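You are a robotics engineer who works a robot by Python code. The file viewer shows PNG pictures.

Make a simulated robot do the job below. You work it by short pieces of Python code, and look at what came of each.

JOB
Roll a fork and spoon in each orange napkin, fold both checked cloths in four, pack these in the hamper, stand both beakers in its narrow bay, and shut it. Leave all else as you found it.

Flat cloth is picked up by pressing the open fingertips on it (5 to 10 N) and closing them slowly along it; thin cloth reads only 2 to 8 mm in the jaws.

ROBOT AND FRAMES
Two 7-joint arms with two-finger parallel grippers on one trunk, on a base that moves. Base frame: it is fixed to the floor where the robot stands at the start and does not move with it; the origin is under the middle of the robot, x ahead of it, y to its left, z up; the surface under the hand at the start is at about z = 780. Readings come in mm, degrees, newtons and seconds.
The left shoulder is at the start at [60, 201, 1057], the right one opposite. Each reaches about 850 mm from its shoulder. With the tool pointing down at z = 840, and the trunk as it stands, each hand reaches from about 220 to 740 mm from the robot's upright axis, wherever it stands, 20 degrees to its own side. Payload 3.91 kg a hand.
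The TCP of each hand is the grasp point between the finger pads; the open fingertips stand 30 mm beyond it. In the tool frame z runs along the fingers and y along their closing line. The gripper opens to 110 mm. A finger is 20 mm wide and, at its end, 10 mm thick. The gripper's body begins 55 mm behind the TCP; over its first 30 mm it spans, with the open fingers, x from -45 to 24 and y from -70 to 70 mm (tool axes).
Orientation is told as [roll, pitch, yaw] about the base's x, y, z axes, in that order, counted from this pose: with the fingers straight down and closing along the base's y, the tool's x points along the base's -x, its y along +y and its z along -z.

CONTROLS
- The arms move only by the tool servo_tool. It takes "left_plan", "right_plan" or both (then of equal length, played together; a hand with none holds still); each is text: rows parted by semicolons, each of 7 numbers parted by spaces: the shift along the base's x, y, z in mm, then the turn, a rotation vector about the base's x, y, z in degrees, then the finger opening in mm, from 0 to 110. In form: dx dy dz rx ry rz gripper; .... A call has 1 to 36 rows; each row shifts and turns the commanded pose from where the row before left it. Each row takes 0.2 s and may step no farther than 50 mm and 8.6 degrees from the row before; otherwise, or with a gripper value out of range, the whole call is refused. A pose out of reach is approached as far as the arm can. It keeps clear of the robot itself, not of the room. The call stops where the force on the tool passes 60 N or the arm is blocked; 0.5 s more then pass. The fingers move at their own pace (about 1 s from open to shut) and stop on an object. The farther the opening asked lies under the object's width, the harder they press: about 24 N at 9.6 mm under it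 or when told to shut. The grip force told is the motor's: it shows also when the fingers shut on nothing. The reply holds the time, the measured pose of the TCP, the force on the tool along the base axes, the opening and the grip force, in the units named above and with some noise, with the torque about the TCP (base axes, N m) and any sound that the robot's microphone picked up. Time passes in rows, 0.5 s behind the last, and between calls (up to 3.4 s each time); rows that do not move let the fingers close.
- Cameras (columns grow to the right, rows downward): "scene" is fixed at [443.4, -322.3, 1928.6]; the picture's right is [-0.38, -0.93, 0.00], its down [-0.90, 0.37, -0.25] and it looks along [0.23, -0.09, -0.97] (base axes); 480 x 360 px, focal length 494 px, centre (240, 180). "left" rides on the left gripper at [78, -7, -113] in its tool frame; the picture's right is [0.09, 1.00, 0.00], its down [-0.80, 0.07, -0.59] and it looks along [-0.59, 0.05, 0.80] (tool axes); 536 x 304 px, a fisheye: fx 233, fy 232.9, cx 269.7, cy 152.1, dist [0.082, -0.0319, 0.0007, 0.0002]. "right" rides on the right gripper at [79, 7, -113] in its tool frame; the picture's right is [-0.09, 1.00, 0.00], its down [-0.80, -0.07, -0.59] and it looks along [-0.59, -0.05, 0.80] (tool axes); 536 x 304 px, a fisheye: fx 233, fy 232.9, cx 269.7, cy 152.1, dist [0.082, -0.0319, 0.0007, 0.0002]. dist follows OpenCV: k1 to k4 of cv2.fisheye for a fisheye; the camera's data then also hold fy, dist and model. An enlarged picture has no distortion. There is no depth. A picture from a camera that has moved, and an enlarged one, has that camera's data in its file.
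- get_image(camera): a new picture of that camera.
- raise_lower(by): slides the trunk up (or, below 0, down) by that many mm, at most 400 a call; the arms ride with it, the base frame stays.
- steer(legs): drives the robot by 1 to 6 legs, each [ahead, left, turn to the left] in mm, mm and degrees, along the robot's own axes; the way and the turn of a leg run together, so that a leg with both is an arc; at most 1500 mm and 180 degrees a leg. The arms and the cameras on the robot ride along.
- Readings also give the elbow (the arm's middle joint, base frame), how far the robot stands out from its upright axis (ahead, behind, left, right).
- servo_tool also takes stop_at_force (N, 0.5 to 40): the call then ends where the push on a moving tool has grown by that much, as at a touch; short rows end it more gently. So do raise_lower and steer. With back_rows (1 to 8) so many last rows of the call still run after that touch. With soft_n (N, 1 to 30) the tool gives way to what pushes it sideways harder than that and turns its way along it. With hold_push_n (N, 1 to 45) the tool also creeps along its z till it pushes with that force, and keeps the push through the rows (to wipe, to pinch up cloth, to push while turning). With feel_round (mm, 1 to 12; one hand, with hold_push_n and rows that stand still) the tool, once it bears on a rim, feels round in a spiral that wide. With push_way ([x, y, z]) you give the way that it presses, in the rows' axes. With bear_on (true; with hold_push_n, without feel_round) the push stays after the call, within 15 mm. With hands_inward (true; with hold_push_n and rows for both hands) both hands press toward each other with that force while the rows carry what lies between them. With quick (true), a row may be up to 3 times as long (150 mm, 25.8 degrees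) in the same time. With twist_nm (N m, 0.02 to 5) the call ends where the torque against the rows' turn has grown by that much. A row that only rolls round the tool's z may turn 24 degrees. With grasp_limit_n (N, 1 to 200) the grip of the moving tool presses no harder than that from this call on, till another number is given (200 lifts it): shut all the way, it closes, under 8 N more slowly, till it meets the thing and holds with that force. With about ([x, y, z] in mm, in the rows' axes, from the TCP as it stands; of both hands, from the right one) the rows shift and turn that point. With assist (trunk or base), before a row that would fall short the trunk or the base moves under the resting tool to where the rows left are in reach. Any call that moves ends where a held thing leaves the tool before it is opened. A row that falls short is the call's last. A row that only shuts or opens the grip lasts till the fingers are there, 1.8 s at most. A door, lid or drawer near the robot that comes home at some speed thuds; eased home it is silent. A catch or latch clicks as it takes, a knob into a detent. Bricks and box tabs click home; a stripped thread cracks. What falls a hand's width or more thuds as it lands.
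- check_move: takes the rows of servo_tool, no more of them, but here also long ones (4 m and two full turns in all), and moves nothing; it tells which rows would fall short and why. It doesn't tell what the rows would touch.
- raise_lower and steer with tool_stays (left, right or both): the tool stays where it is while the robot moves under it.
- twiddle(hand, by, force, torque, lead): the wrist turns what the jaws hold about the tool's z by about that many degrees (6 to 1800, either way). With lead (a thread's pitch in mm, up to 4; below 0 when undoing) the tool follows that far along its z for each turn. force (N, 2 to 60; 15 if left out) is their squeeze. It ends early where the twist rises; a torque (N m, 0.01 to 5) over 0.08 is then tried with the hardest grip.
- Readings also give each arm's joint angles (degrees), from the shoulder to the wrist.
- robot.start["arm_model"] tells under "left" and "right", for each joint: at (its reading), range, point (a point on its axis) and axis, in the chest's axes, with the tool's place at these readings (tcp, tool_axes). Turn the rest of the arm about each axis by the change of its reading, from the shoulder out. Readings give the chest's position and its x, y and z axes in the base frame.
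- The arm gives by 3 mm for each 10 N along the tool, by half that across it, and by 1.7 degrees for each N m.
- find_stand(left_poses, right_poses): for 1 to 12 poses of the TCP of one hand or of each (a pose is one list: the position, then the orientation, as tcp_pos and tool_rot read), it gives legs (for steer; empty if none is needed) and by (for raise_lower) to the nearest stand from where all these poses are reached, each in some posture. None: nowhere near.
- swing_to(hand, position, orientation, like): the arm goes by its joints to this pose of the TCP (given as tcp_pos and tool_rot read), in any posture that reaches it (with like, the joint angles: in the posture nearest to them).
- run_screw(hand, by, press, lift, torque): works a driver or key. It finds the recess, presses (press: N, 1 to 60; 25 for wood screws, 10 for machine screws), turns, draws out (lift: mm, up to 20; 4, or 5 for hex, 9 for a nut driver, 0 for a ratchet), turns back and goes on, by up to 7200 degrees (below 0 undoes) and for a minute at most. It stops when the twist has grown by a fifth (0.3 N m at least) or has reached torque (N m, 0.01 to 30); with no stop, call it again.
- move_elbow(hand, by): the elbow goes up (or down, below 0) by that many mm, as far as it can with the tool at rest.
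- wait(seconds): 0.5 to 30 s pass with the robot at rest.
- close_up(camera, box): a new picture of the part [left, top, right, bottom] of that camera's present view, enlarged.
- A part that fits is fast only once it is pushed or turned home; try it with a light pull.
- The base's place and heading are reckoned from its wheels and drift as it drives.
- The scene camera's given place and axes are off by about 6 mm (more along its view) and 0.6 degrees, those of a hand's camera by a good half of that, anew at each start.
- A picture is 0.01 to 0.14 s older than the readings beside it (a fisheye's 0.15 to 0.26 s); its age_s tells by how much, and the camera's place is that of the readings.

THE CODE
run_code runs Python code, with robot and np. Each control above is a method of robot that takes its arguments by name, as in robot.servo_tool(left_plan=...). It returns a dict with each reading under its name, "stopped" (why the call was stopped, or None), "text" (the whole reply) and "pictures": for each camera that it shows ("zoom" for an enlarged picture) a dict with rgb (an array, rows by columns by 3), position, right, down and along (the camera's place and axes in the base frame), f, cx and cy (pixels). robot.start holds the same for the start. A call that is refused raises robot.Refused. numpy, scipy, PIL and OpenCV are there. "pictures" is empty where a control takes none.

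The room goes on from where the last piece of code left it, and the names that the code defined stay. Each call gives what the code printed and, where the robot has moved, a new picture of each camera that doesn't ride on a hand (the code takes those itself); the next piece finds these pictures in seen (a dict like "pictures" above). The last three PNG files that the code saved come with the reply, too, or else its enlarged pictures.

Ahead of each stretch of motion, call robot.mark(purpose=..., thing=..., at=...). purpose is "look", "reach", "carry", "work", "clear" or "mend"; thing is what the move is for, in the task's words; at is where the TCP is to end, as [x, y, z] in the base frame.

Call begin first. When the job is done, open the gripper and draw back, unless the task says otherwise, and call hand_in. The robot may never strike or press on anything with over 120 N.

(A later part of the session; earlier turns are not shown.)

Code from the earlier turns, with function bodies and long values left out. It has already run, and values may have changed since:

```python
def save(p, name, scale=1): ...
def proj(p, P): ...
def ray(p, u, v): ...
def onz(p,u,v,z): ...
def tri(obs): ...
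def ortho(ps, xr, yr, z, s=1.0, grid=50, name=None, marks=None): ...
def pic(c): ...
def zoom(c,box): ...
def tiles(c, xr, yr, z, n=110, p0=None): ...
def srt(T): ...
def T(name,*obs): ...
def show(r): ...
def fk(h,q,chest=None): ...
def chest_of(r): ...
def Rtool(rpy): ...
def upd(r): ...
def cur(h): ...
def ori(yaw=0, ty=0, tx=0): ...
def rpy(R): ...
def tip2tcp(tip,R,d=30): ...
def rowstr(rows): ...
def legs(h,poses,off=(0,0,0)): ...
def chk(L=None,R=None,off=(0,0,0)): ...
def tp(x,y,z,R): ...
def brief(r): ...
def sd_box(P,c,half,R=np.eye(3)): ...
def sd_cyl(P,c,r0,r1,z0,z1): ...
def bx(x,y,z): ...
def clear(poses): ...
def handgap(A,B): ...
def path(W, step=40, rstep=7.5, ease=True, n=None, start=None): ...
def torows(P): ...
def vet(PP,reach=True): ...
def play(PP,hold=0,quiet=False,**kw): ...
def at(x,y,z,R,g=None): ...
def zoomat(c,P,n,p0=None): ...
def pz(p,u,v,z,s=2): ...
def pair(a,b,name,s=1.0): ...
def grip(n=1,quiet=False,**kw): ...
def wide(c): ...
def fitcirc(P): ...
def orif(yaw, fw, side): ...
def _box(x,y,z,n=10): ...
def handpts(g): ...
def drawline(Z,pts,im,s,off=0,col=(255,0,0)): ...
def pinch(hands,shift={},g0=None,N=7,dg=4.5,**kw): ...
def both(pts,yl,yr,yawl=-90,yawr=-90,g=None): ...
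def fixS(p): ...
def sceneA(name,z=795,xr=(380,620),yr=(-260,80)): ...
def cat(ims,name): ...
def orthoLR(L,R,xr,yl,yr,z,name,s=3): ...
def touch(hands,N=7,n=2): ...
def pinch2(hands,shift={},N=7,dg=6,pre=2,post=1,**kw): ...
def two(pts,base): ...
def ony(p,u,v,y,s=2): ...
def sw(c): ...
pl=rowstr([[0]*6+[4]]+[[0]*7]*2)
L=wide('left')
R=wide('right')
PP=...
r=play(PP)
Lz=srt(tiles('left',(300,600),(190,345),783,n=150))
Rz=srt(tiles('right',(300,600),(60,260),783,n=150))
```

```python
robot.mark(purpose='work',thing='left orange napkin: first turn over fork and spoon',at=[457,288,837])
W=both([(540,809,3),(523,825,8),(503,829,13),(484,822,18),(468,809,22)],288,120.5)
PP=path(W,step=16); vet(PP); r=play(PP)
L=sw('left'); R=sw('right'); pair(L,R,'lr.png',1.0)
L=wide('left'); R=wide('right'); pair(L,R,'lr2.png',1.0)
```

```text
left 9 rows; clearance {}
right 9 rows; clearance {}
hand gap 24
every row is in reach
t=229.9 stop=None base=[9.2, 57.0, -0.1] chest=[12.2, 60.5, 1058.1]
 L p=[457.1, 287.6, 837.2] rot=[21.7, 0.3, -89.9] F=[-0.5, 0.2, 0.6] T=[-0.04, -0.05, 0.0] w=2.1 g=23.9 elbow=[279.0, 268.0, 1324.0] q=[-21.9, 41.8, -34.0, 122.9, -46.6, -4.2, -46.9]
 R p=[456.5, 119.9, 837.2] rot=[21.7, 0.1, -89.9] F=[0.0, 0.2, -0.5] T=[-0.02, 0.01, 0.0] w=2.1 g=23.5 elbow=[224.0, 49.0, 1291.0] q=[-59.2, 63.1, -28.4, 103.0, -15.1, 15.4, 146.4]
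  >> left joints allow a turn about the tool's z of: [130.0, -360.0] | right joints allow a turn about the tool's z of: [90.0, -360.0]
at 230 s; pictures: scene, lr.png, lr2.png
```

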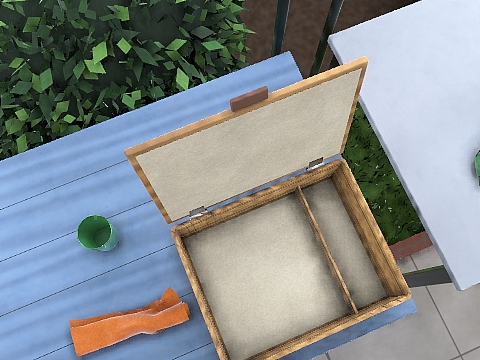

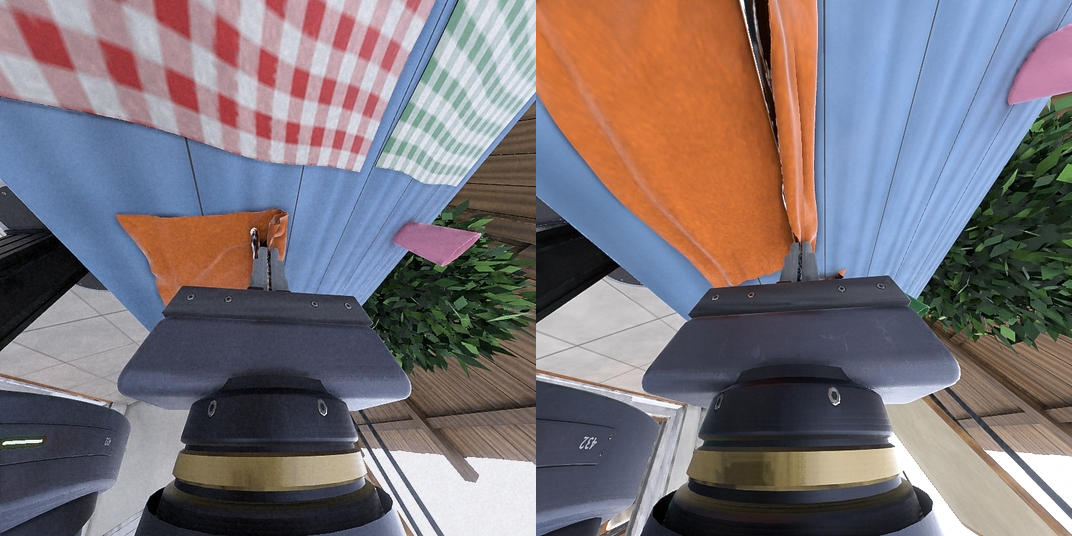

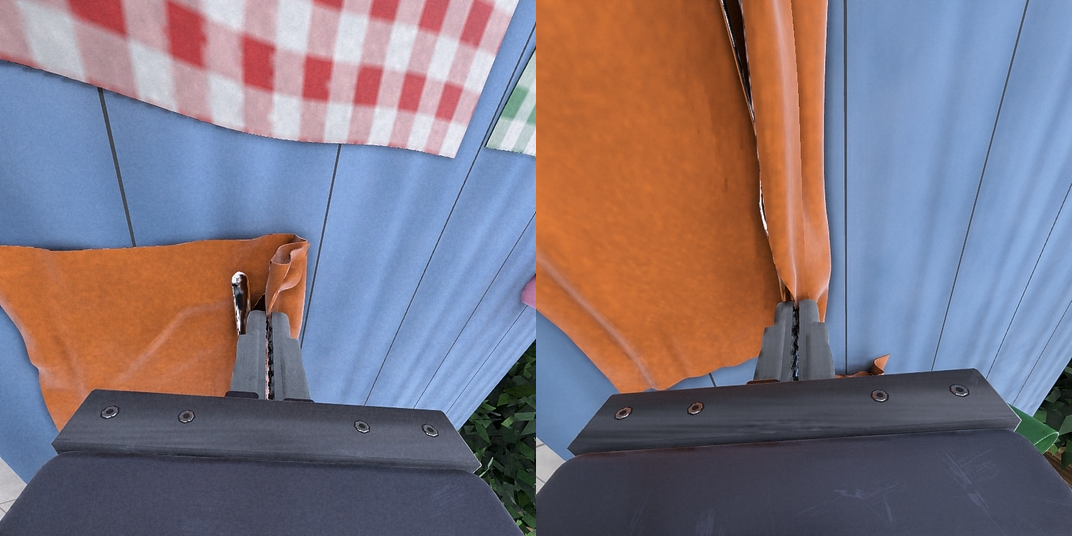

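```python
PP=path(both([(462,806,22)],288,120.5),step=8); play(PP,quiet=True)
robot.mark(purpose='clear',thing='left orange napkin: let go of the first flap',at=[420,288,828])
r=grip(1,quiet=True,left=16,right=16)
W=both([(450,802,21,18),(436,793,18,18),(422,790,14,20),(395,803,7,26),(352,812,0,29)],288,120.5)
PP=path(W,step=16); vet(PP); r=play(PP)
Lz=srt(tiles('left',(300,560),(190,345),783,n=150))
Rz=srt(tiles('right',(300,560),(60,260),783,n=150))
orthoLR(Lz,Rz,(280,560),(180,350),(60,260),783,'b.png',s=3)
L=sw('left'); R=sw('right'); pair(L,R,'lr.png',1.0)
```

```text
left 8 rows; clearance {}
right 8 rows; clearance {}
hand gap 24
every row is in reach
t=233.7 stop=None base=[9.2, 57.0, -0.1] chest=[12.0, 60.6, 1058.0]
 L p=[352.0, 288.0, 842.1] rot=[0.0, -0.1, -90.0] F=[-0.3, 0.3, -0.4] T=[-0.04, -0.06, 0.02] w=29.4 g=0.1 elbow=[243.0, 357.0, 1333.0] q=[-1.1, 30.6, -8.1, 128.9, -41.5, 24.2, -57.2]
 R p=[351.3, 121.2, 842.0] rot=[0.4, -0.2, -90.1] F=[-0.1, 0.3, -0.3] T=[-0.03, 0.0, 0.0] w=29.4 g=0.1 elbow=[246.0, -7.0, 1313.0] q=[-50.7, 55.1, -11.8, 107.9, -10.4, 31.5, 142.2]
  >> left joints allow a turn about the tool's z of: [140.0, -290.0] | right joints allow a turn about the tool's z of: [90.0, -360.0]
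at 234 s; pictures: scene, b.png, lr.png
```

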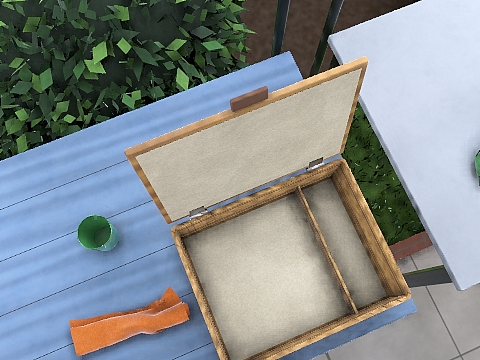

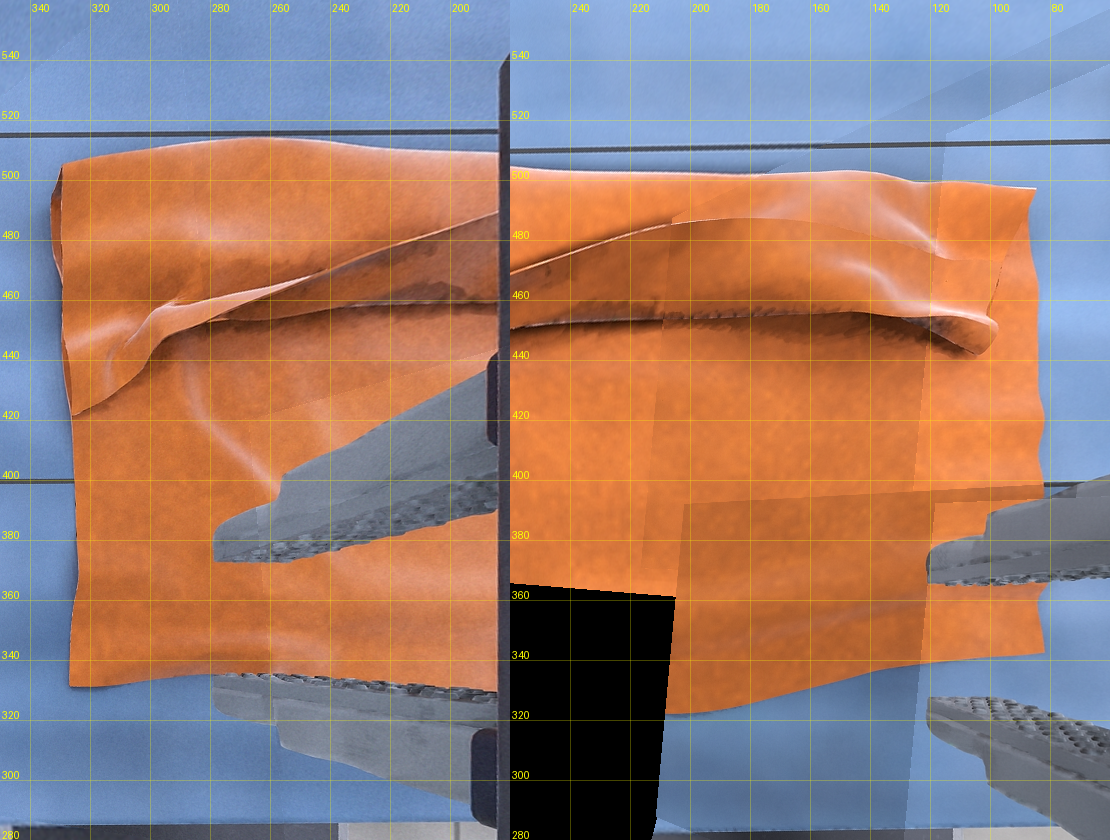

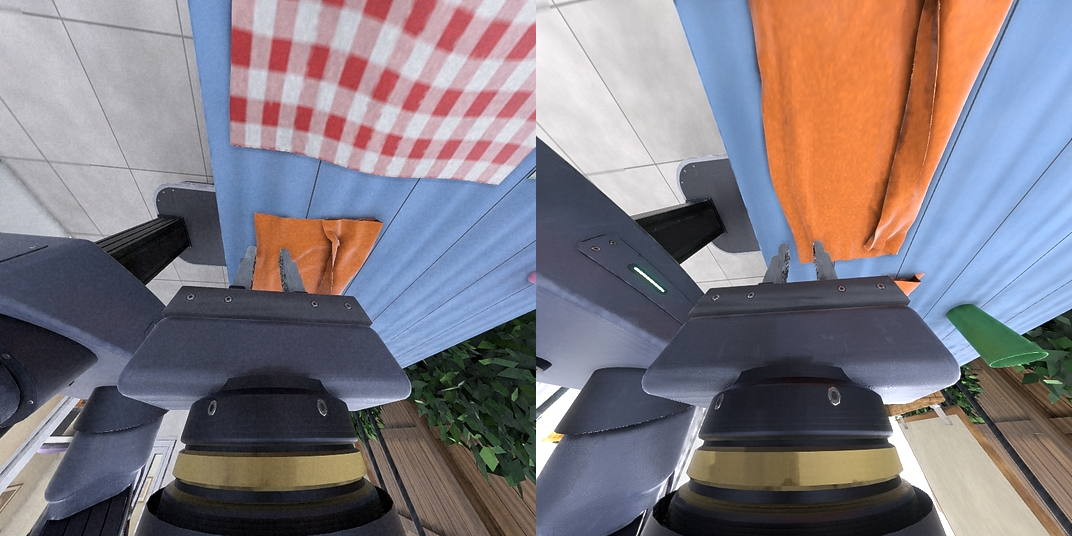

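```python
robot.mark(purpose='reach',thing='near edge of left orange napkin',at=[350,288,812])
PP=path({'left':[at(350,288,782.3,ori(-90),29)],'right':[at(360,120.5,782.3,ori(-87),29)]},step=14)
vet(PP); play(PP,quiet=True)
r=pinch2(['left','right'],{'left':(11,0,0),'right':(11,0.6,0)})
L=wide('left'); R=wide('right'); pair(L,R,'lr.png',1.0)
```

```text
left 4 rows; clearance {}
right 4 rows; clearance {}
hand gap 23
every row is in reach
t=242.1 stop=None base=[9.2, 57.0, -0.1] chest=[11.5, 60.4, 1058.0]
 L p=[361.1, 287.3, 811.3] rot=[0.2, -0.3, -90.3] F=[0.1, 0.2, 8.2] T=[-0.02, -0.04, 0.01] w=2.1 g=8.2 elbow=[276.0, 348.0, 1312.0] q=[-1.5, 37.5, -10.8, 126.6, -44.6, 18.8, -54.5]
 R p=[371.3, 121.0, 811.2] rot=[-0.4, 0.2, -87.1] F=[-2.0, 0.4, 6.1] T=[-0.03, -0.04, 0.0] w=7.2 g=4.8 elbow=[273.0, 0.0, 1288.0] q=[-46.3, 60.4, -10.9, 103.9, -11.1, 29.8, 137.1]
  >> left joints allow a turn about the tool's z of: [140.0, -290.0] | right joints allow a turn about the tool's z of: [90.0, -350.0]
at 242 s; pictures: scene, lr.png
```

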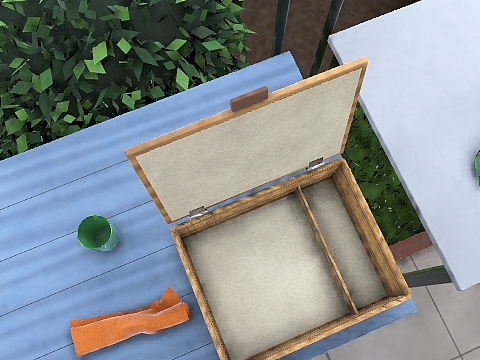

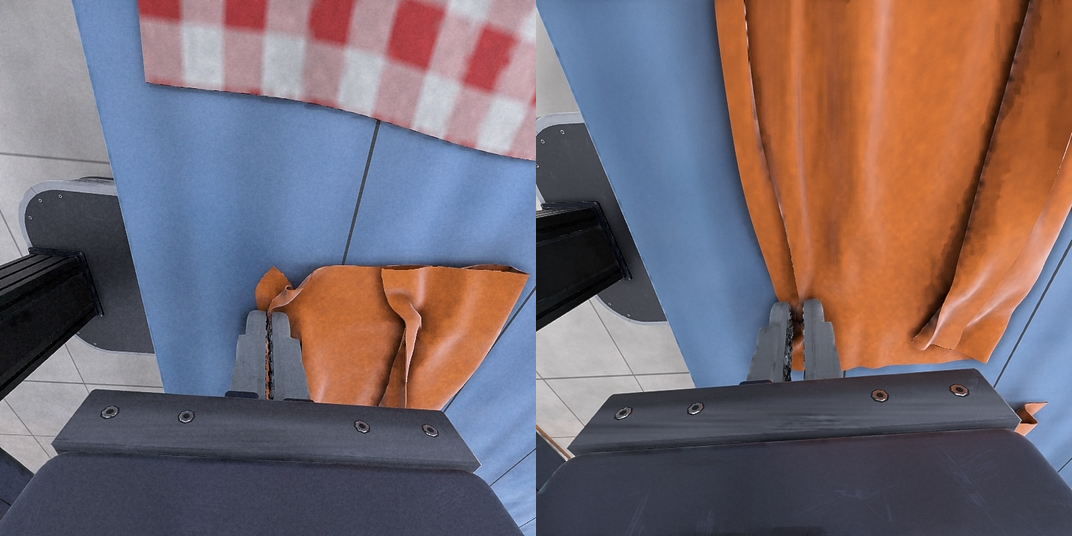

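```python
r=grip(2,left=0,right=0)
```

```text
t=242.6 stop=None base=[9.2, 57.0, -0.1] chest=[11.4, 60.3, 1058.0]
 L p=[361.1, 287.2, 811.2] rot=[0.2, -0.3, -90.3] F=[0.0, 0.0, 8.6] T=[0.02, -0.04, 0.01] w=2.1 g=8.3 elbow=[277.0, 347.0, 1312.0] q=[-1.5, 37.6, -10.8, 126.6, -44.6, 18.8, -54.5]
 R p=[371.3, 121.0, 811.2] rot=[-0.4, 0.2, -87.1] F=[-1.9, 0.5, 6.6] T=[-0.06, -0.02, 0.0] w=7.2 g=4.9 elbow=[273.0, 0.0, 1288.0] q=[-46.3, 60.4, -10.9, 103.9, -11.1, 29.8, 137.1]
  >> left joints allow a turn about the tool's z of: [140.0, -290.0] | right joints allow a turn about the tool's z of: [90.0, -350.0]
at 243 s; pictures: scene
```

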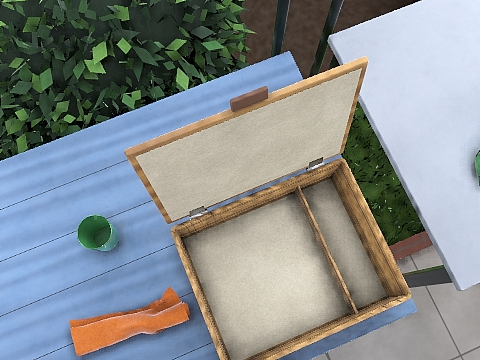

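```python
r=grip(1,quiet=False,right=3.5); r=grip(1,right=0)
L=wide('left'); R=wide('right'); pair(L,R,'lr.png',1.0)
```

```text
t=244.7 stop=stopped in row 1 (right hand): the held thing left the tool; the commanded pose is now the measured one base=[9.2, 57.0, -0.1] chest=[12.1, 60.6, 1057.8]
 L p=[361.6, 286.9, 811.5] rot=[0.1, -0.4, -90.3] F=[-0.6, -0.4, 0.9] T=[-0.1, -0.11, 0.01] w=2.1 g=7.8 elbow=[276.0, 348.0, 1312.0] q=[-1.3, 37.4, -10.5, 126.6, -44.4, 19.0, -54.6]
 R p=[371.4, 121.0, 811.5] rot=[-0.4, 0.1, -87.1] F=[-0.2, 1.4, 0.3] T=[-0.01, 0.0, 0.0] w=3.6 g=1.7 elbow=[273.0, 0.0, 1288.0] q=[-46.3, 60.3, -10.9, 103.9, -11.0, 29.9, 137.1]
  >> right joints allow a turn about the tool's z of: [90.0, -350.0] | stopped in row 1 (right hand): the held thing left the tool; the commanded pose is now the measured one
t=245.5 stop=None base=[9.2, 57.0, -0.1] chest=[12.1, 60.6, 1058.0]
 L p=[361.3, 286.8, 811.5] rot=[0.1, -0.4, -90.2] F=[-0.5, -1.1, 1.2] T=[-0.07, -0.11, 0.0] w=2.1 g=7.8 elbow=[276.0, 348.0, 1312.0] q=[-1.4, 37.4, -10.6, 126.6, -44.4, 18.9, -54.6]
 R p=[371.5, 121.2, 811.9] rot=[-0.5, 0.2, -87.1] F=[-0.2, 1.4, 0.3] T=[0.04, -0.01, -0.01] w=1.8 g=23.6 elbow=[273.0, 0.0, 1288.0] q=[-46.3, 60.3, -10.9, 103.9, -11.0, 30.0, 137.0]
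  >> right joints allow a turn about the tool's z of: [90.0, -350.0]
at 246 s; pictures: scene, lr.png
```

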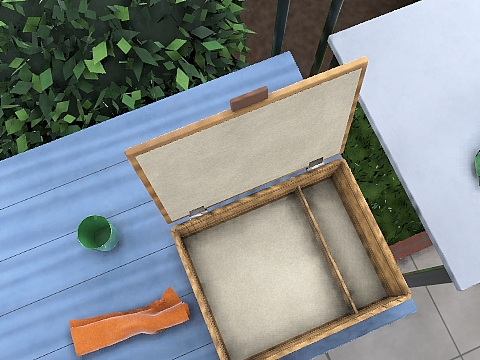

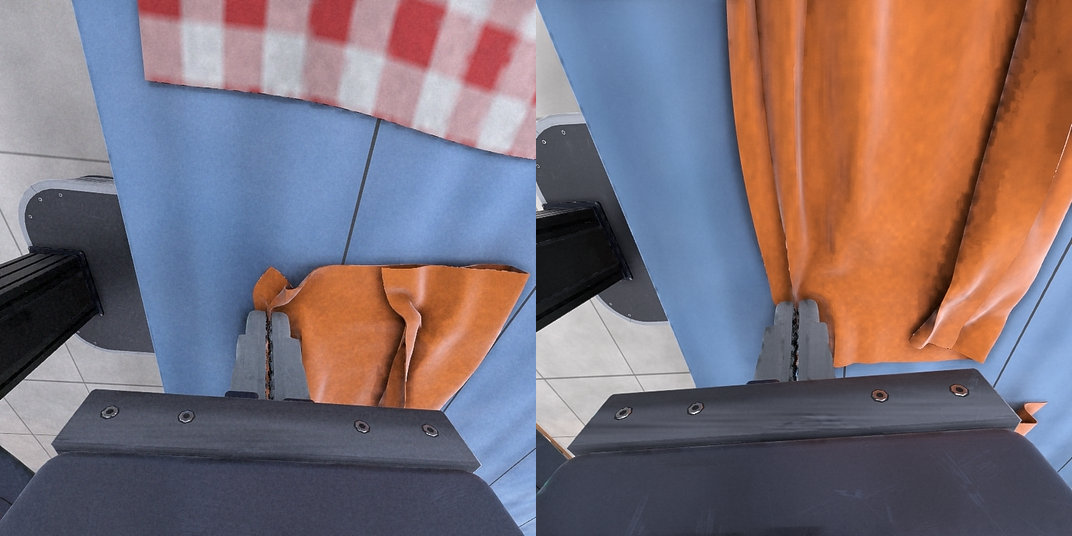

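```python
robot.mark(purpose='work',thing='left orange napkin: second turn over the bundle',at=[550,288,838])
ptsL=[(372,812,0),(400,842,-3),(445,853,-8),(490,842,-14),(522,820,-18),(540,811,-20)]
ptsR=[(381,812,0),(406,841,-3),(447,851,-8),(488,840,-14),(518,819,-18),(535,811,-20)]
W={'left':[at(x,287.5,z,ori(-90,t)) for x,z,t in ptsL],'right':[at(x,120.5,z,ori(-90,t)) for x,z,t in ptsR]}
PP=path(W,step=20); vet(PP); r=play(PP)
Lz=srt(tiles('left',(400,600),(190,345),790,n=150))
Rz=srt(tiles('right',(400,600),(60,260),790,n=150))
orthoLR(Lz,Rz,(400,600),(180,350),(60,260),788,'b.png',s=3)
L=wide('left'); R=wide('right'); pair(L,R,'lr.png',1.0)
```

```text
left 13 rows; clearance {}
right 13 rows; clearance {}
hand gap 22
every row is in reach
t=248.6 stop=None base=[9.2, 57.0, -0.1] chest=[13.2, 60.6, 1058.0]
 L p=[549.7, 287.8, 839.0] rot=[-20.1, 0.0, -90.2] F=[-0.2, -1.2, -0.4] T=[-0.02, -0.02, 0.01] w=2.1 g=8.3 elbow=[363.0, 343.0, 1206.0] q=[5.3, 60.4, 3.5, 65.1, -23.7, 76.1, -79.4]
 R p=[545.2, 121.2, 838.5] rot=[-19.8, 0.0, -90.1] F=[-0.1, 1.2, -0.3] T=[0.01, -0.02, 0.0] w=1.8 g=23.5 elbow=[369.0, -25.0, 1164.0] q=[-26.2, 79.9, -6.7, 44.1, -2.7, 82.3, 118.0]
  >> left joints allow a turn about the tool's z of: [100.0, -290.0] | right joints allow a turn about the tool's z of: [60.0, -310.0]
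at 249 s; pictures: scene, b.png, lr.png
```

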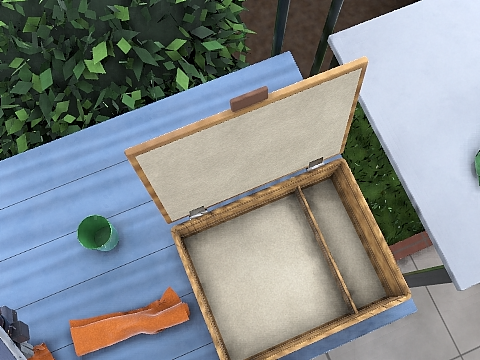

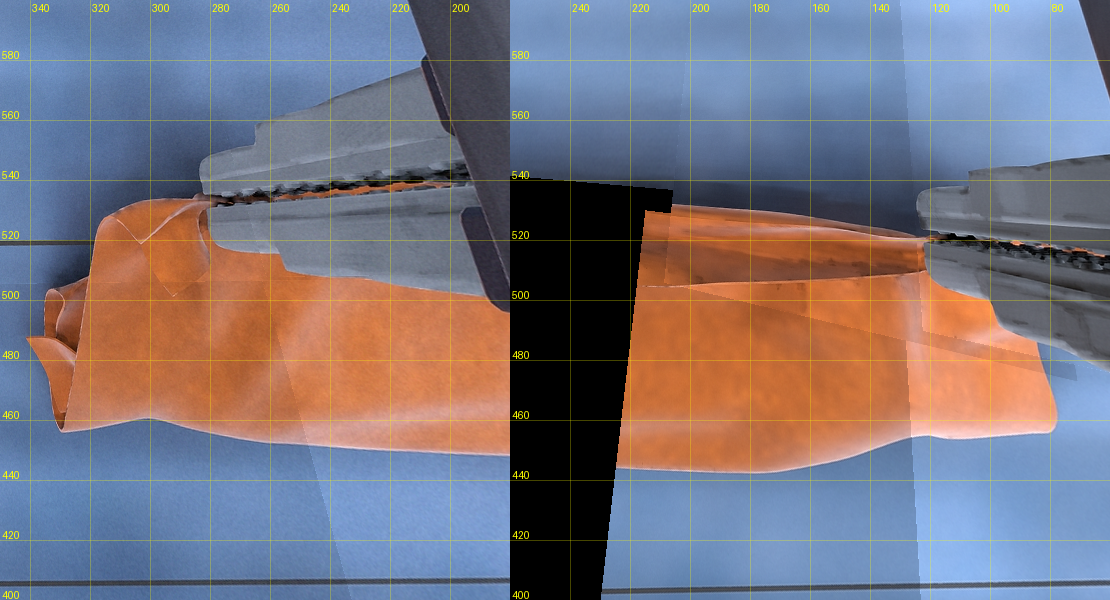

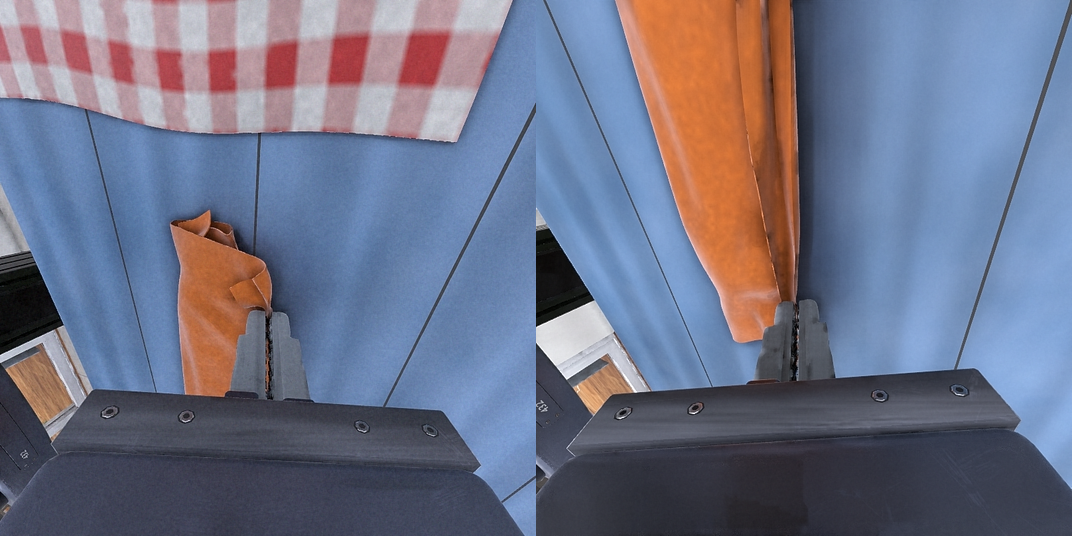

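```python
W={'left':[at(572,287.5,806,ori(-90,-23))],'right':[at(568,120.5,806,ori(-90,-23))]}
PP=path(W,step=12); vet(PP); r=play(PP,quiet=True)
robot.mark(purpose='clear',thing='left orange napkin: let go of the tail',at=[590,288,835])
r=grip(1,quiet=True,left=18,right=18)
W={'left':[at(584,287.5,805,ori(-90,-15),34)],'right':[at(580,120.5,805,ori(-90,-15),34)]}
PP=path(W,step=10); r=play(PP)
Lz=srt(tiles('left',(430,630),(190,345),790,n=150))
Rz=srt(tiles('right',(430,630),(60,260),790,n=150))
orthoLR(Lz,Rz,(430,630),(180,350),(60,260),785,'b.png',s=3)
L=wide('left'); R=wide('right'); pair(L,R,'lr.png',1.0)
```

```text
left 4 rows; clearance {}
right 4 rows; clearance {}
hand gap 23
every row is in reach
t=252.2 stop=None base=[9.2, 57.0, -0.1] chest=[13.5, 60.6, 1057.9]
 L p=[592.2, 287.5, 833.6] rot=[-14.9, 0.2, -89.6] F=[-0.3, -0.1, 0.1] T=[0.02, -0.07, 0.01] w=34.2 g=0.1 elbow=[374.0, 335.0, 1187.0] q=[4.9, 64.3, 3.5, 56.6, -24.2, 75.3, -80.2]
 R p=[586.6, 120.1, 834.1] rot=[-14.8, -0.3, -90.0] F=[0.0, 0.1, -0.6] T=[-0.02, 0.03, 0.01] w=33.6 g=0.1 elbow=[375.0, -18.0, 1135.0] q=[-25.1, 85.0, -8.2, 32.5, -4.1, 84.4, 116.6]
  >> left joints allow a turn about the tool's z of: [100.0, -280.0] | right joints allow a turn about the tool's z of: [60.0, -300.0]
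at 252 s; pictures: scene, b.png, lr.png
```

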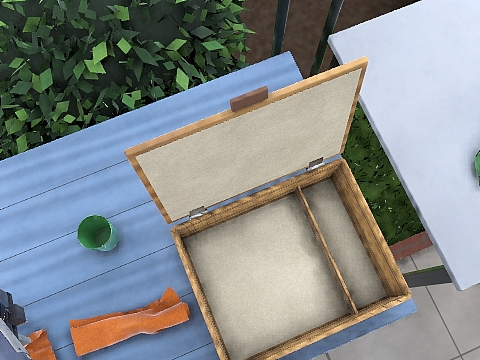

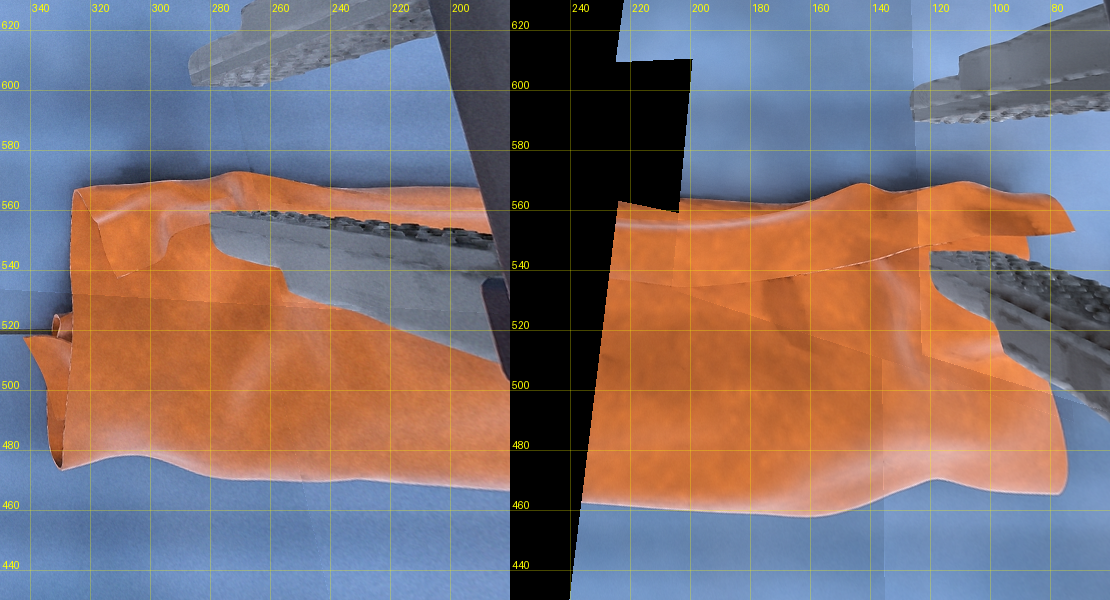

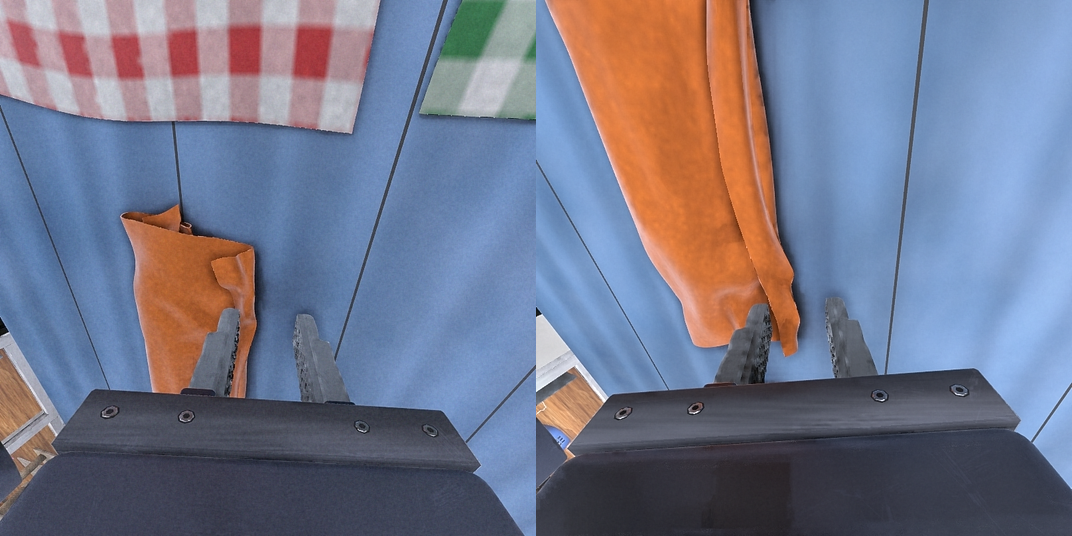

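```python
robot.mark(purpose='work',thing='left orange napkin: stroke the tail flat',at=[625,288,815])
pts=[(570,798,-7,44),(566,786,0,44),(572,783.3,1,44),(600,783.3,1,44),(626,784,0,44),(634,800,-2,44)]
PP=path(both(pts,287.5,121),step=12); vet(PP); r=play(PP)
Lz=srt(tiles('left',(430,640),(190,345),790,n=150))
Rz=srt(tiles('right',(430,640),(60,260),790,n=150))
orthoLR(Lz,Rz,(430,640),(180,350),(60,260),783,'b.png',s=3)
L=wide('left'); R=wide('right'); pair(L,R,'lr.png',1.0)
```

```text
left 11 rows; clearance {}
right 11 rows; clearance {}
hand gap 23
every row is in reach
t=255.3 stop=None base=[9.2, 57.0, -0.1] chest=[13.5, 60.5, 1057.2]
 L p=[635.4, 287.3, 830.0] rot=[-2.2, 0.0, -90.2] F=[-0.7, 0.2, 0.1] T=[-0.03, -0.12, 0.01] w=44.1 g=0.1 elbow=[372.0, 336.0, 1190.0] q=[4.9, 63.6, 3.8, 57.4, -26.8, 62.8, -79.7]
 R p=[635.0, 121.2, 829.7] rot=[-1.9, 0.2, -90.0] F=[-0.1, 0.2, -0.6] T=[-0.03, 0.01, 0.01] w=43.5 g=0.1 elbow=[375.0, -16.0, 1132.0] q=[-25.3, 85.4, -9.6, 31.0, -8.1, 73.6, 116.9]
  >> left joints allow a turn about the tool's z of: [100.0, -280.0] | right joints allow a turn about the tool's z of: [60.0, -300.0]
at 255 s; pictures: scene, b.png, lr.png
```

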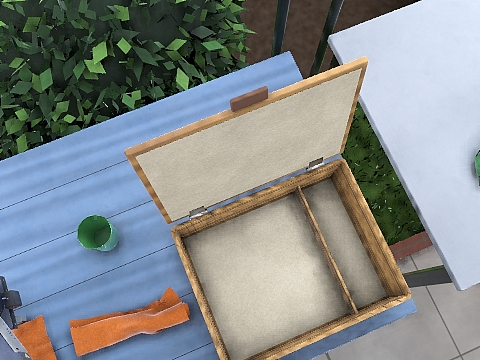

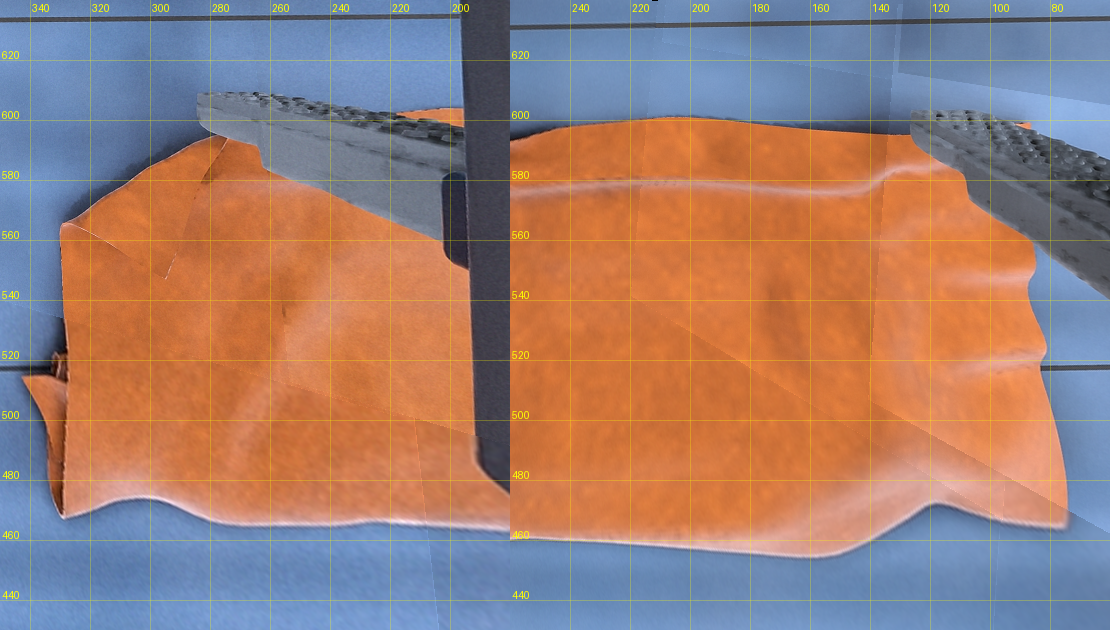

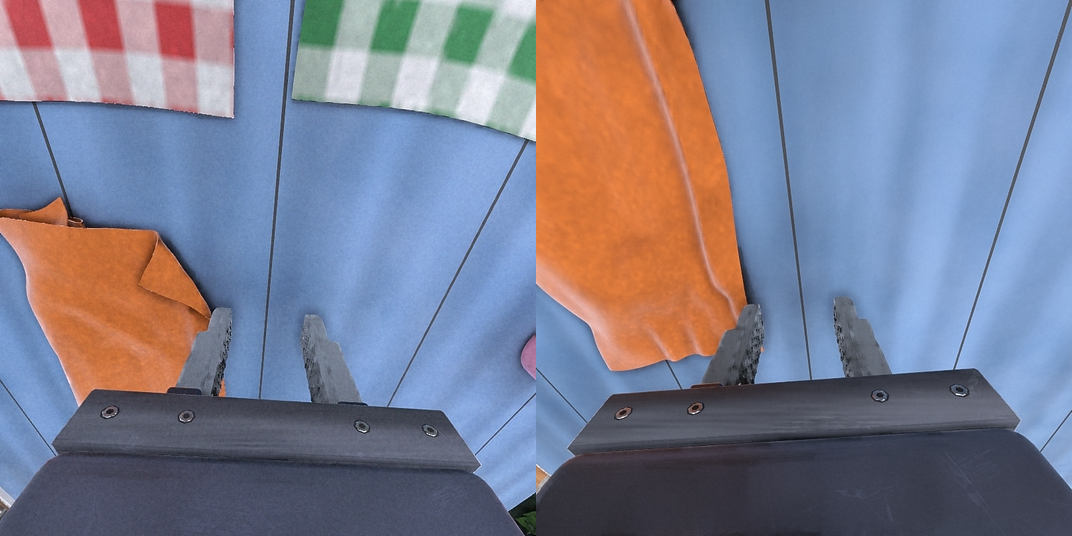

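```python
robot.mark(purpose='reach',thing='left napkin roll',at=[500,268,845])
RL=ori(-90,0,-12); RR=ori(-90,0,8)
W={'left':[at(600,283,818,ori(-90,0,-3),52),at(530,270,824,ori(-90,0,-10),64),at(500,264,812,RL,66)],
   'right':[at(600,125,818,ori(-90,0,2),54),at(528,137,824,ori(-90,0,7),68),at(496,142,812,RR,70)]}
PP=path(W,step=22); vet(PP)
PP2=path({'left':[at(500,264,784,RL,66)],'right':[at(496,142,783.3,RR,70)]},start={h:PP[h][-1] for h in PP}); vet(PP2,reach=False)
```

```text
left 8 rows; clearance {}
right 8 rows; clearance {}
hand gap 22
every row is in reach
left 2 rows; clearance {}
right 2 rows; clearance {}
hand gap 25
at 255 s; pictures: scene
```

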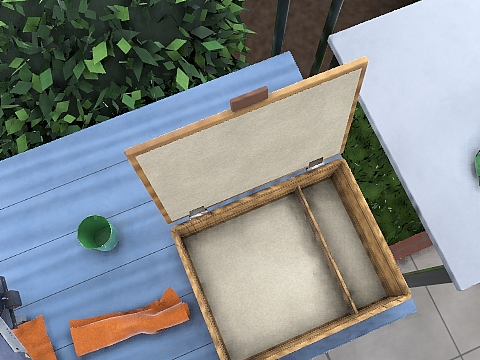

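```python
r=play(PP)
Lz=srt(tiles('left',(430,640),(190,345),790,n=150))
Rz=srt(tiles('right',(430,640),(60,260),790,n=150))
orthoLR(Lz,Rz,(430,640),(180,350),(60,260),788,'b.png',s=3)
L=wide('left'); R=wide('right'); pair(L,R,'lr.png',1.0)
```

```text
t=257.5 stop=None base=[9.2, 57.0, -0.1] chest=[12.7, 60.6, 1057.2]
 L p=[499.5, 270.5, 842.0] rot=[0.0, -11.9, -90.1] F=[-0.3, 0.1, 0.3] T=[-0.01, -0.05, 0.02] w=66.0 g=0.0 elbow=[297.0, 396.0, 1269.0] q=[13.5, 43.6, 9.0, 97.3, -22.4, 40.5, -79.8]
 R p=[496.6, 137.6, 841.8] rot=[0.0, 7.9, -90.0] F=[-0.1, 0.3, -0.3] T=[-0.03, -0.01, 0.0] w=69.9 g=0.0 elbow=[320.0, -38.0, 1260.0] q=[-33.8, 62.8, -8.0, 81.5, -5.1, 41.9, 123.6]
  >> left joints allow a turn about the tool's z of: [120.0, -310.0] | right joints allow a turn about the tool's z of: [90.0, -330.0]
at 258 s; pictures: scene, b.png, lr.png
```

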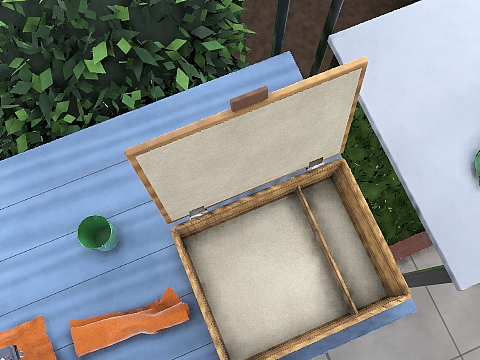

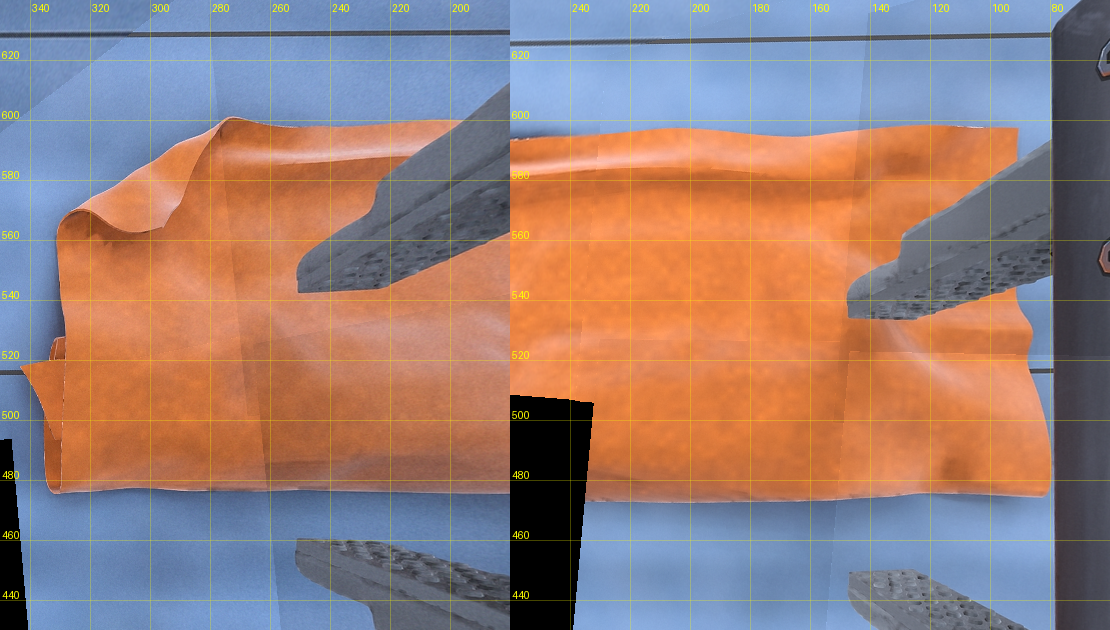

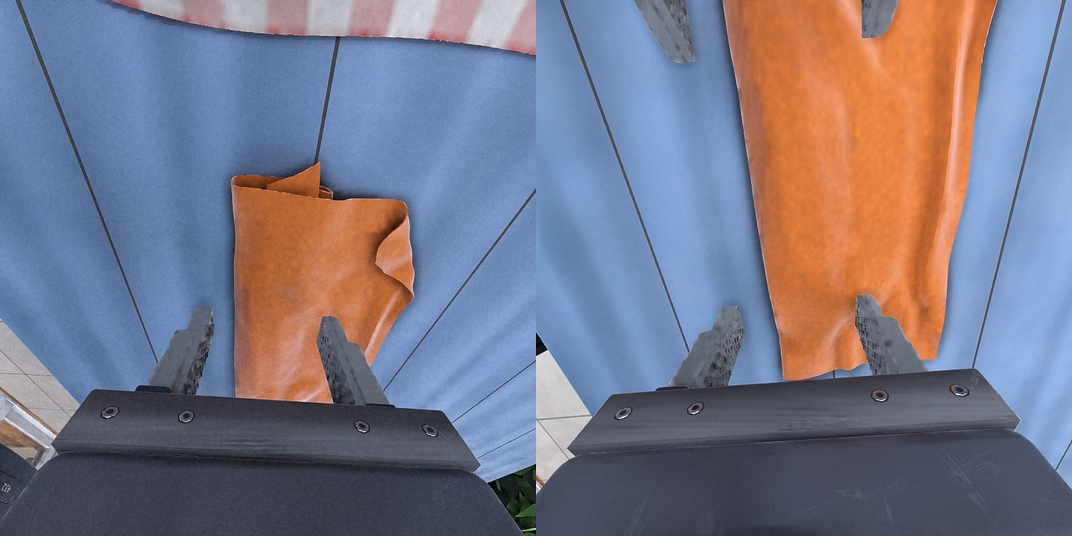

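```python
PP2=path({'left':[at(504,263,784.5,RL,66)],'right':[at(504,143,783.8,RR,66)]},step=10)
vet(PP2,reach=False); r=play(PP2)
L=wide('left'); R=wide('right'); pair(L,R,'lr.png',1.0)
```

```text
left 4 rows; clearance {}
right 4 rows; clearance {}
hand gap 23
t=258.7 stop=None base=[9.2, 57.0, -0.1] chest=[12.8, 60.6, 1057.2]
 L p=[504.3, 269.0, 813.7] rot=[0.0, -11.9, -90.0] F=[-0.7, 0.3, 0.0] T=[-0.05, -0.11, 0.04] w=66.0 g=0.0 elbow=[314.0, 394.0, 1250.0] q=[13.8, 47.8, 8.0, 95.8, -23.4, 37.6, -79.7]
 R p=[503.7, 139.3, 813.6] rot=[-0.1, 7.9, -90.1] F=[0.3, 0.0, -0.4] T=[0.01, 0.05, 0.01] w=66.9 g=0.1 elbow=[332.0, -30.0, 1239.0] q=[-32.6, 66.9, -8.1, 79.1, -4.9, 40.1, 122.8]
  >> left joints allow a turn about the tool's z of: [120.0, -310.0] | right joints allow a turn about the tool's z of: [90.0, -330.0]
at 259 s; pictures: scene, lr.png
```

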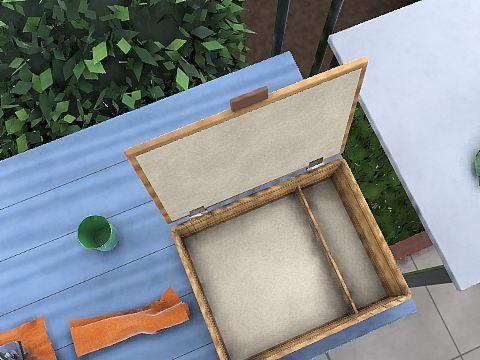

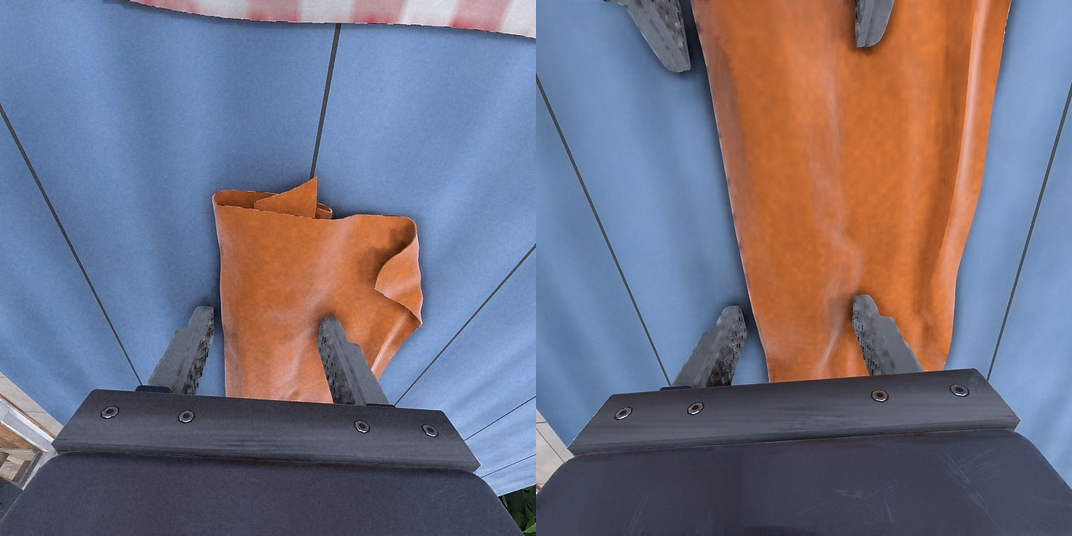

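```python
r=grip(1,left=0,right=0,grasp_limit_n=14)
L=wide('left'); R=wide('right'); pair(L,R,'lr.png',1.0)
```

```text
t=261.6 stop=None base=[9.2, 57.0, -0.1] chest=[12.5, 60.5, 1057.5]
 L p=[504.1, 269.3, 815.6] rot=[0.3, -12.3, -90.0] F=[-2.1, -1.1, 6.4] T=[-0.03, -0.1, -0.01] w=17.4 g=13.7 elbow=[312.0, 397.0, 1251.0] q=[14.3, 47.5, 8.4, 96.0, -23.2, 37.5, -80.1]
 R p=[504.8, 139.5, 813.9] rot=[0.3, 8.0, -90.7] F=[3.0, 2.1, 1.2] T=[-0.11, -0.15, -0.35] w=13.2 g=12.9 elbow=[333.0, -33.0, 1239.0] q=[-32.1, 66.9, -7.4, 79.2, -6.2, 39.7, 124.4]
  >> left joints allow a turn about the tool's z of: [120.0, -310.0] | right joints allow a turn about the tool's z of: [90.0, -330.0]
at 262 s; pictures: scene, lr.png
```

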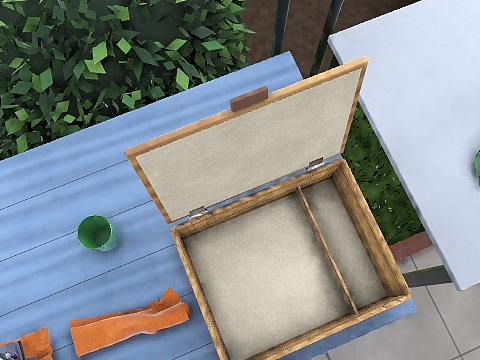

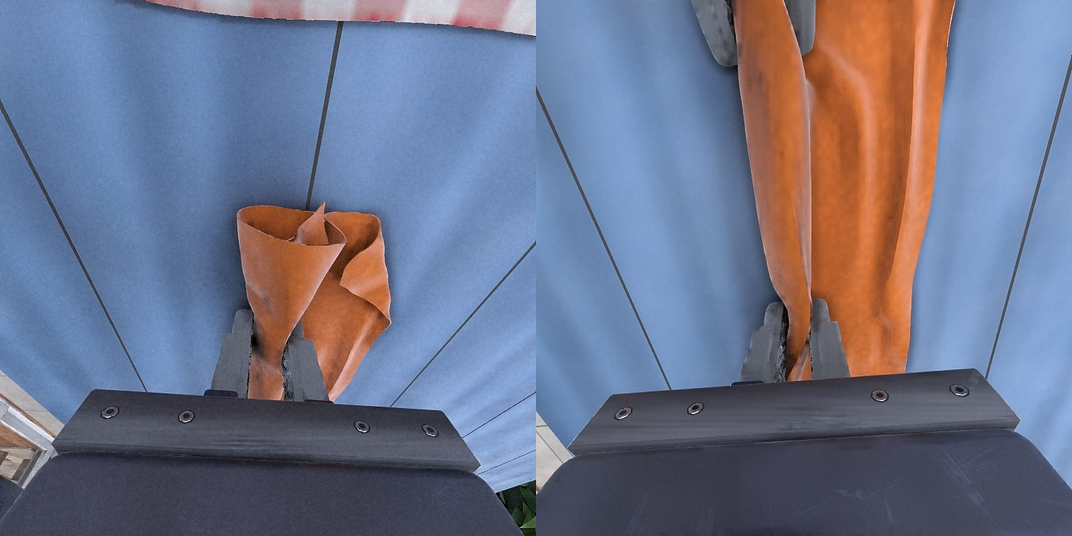

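```python
Lz=srt(tiles('left',(430,640),(190,345),790,n=150))
Rz=srt(tiles('right',(430,640),(60,290),790,n=150))
orthoLR(Lz,Rz,(450,620),(200,370),(90,290),783,'b.png',s=3)
a=zoomat('left',[510,325,800],90); b=zoomat('right',[510,260,800],110); pair(a,b,'z.png',1.3)
```

```text
at 267 s; pictures: b.png, z.png
```

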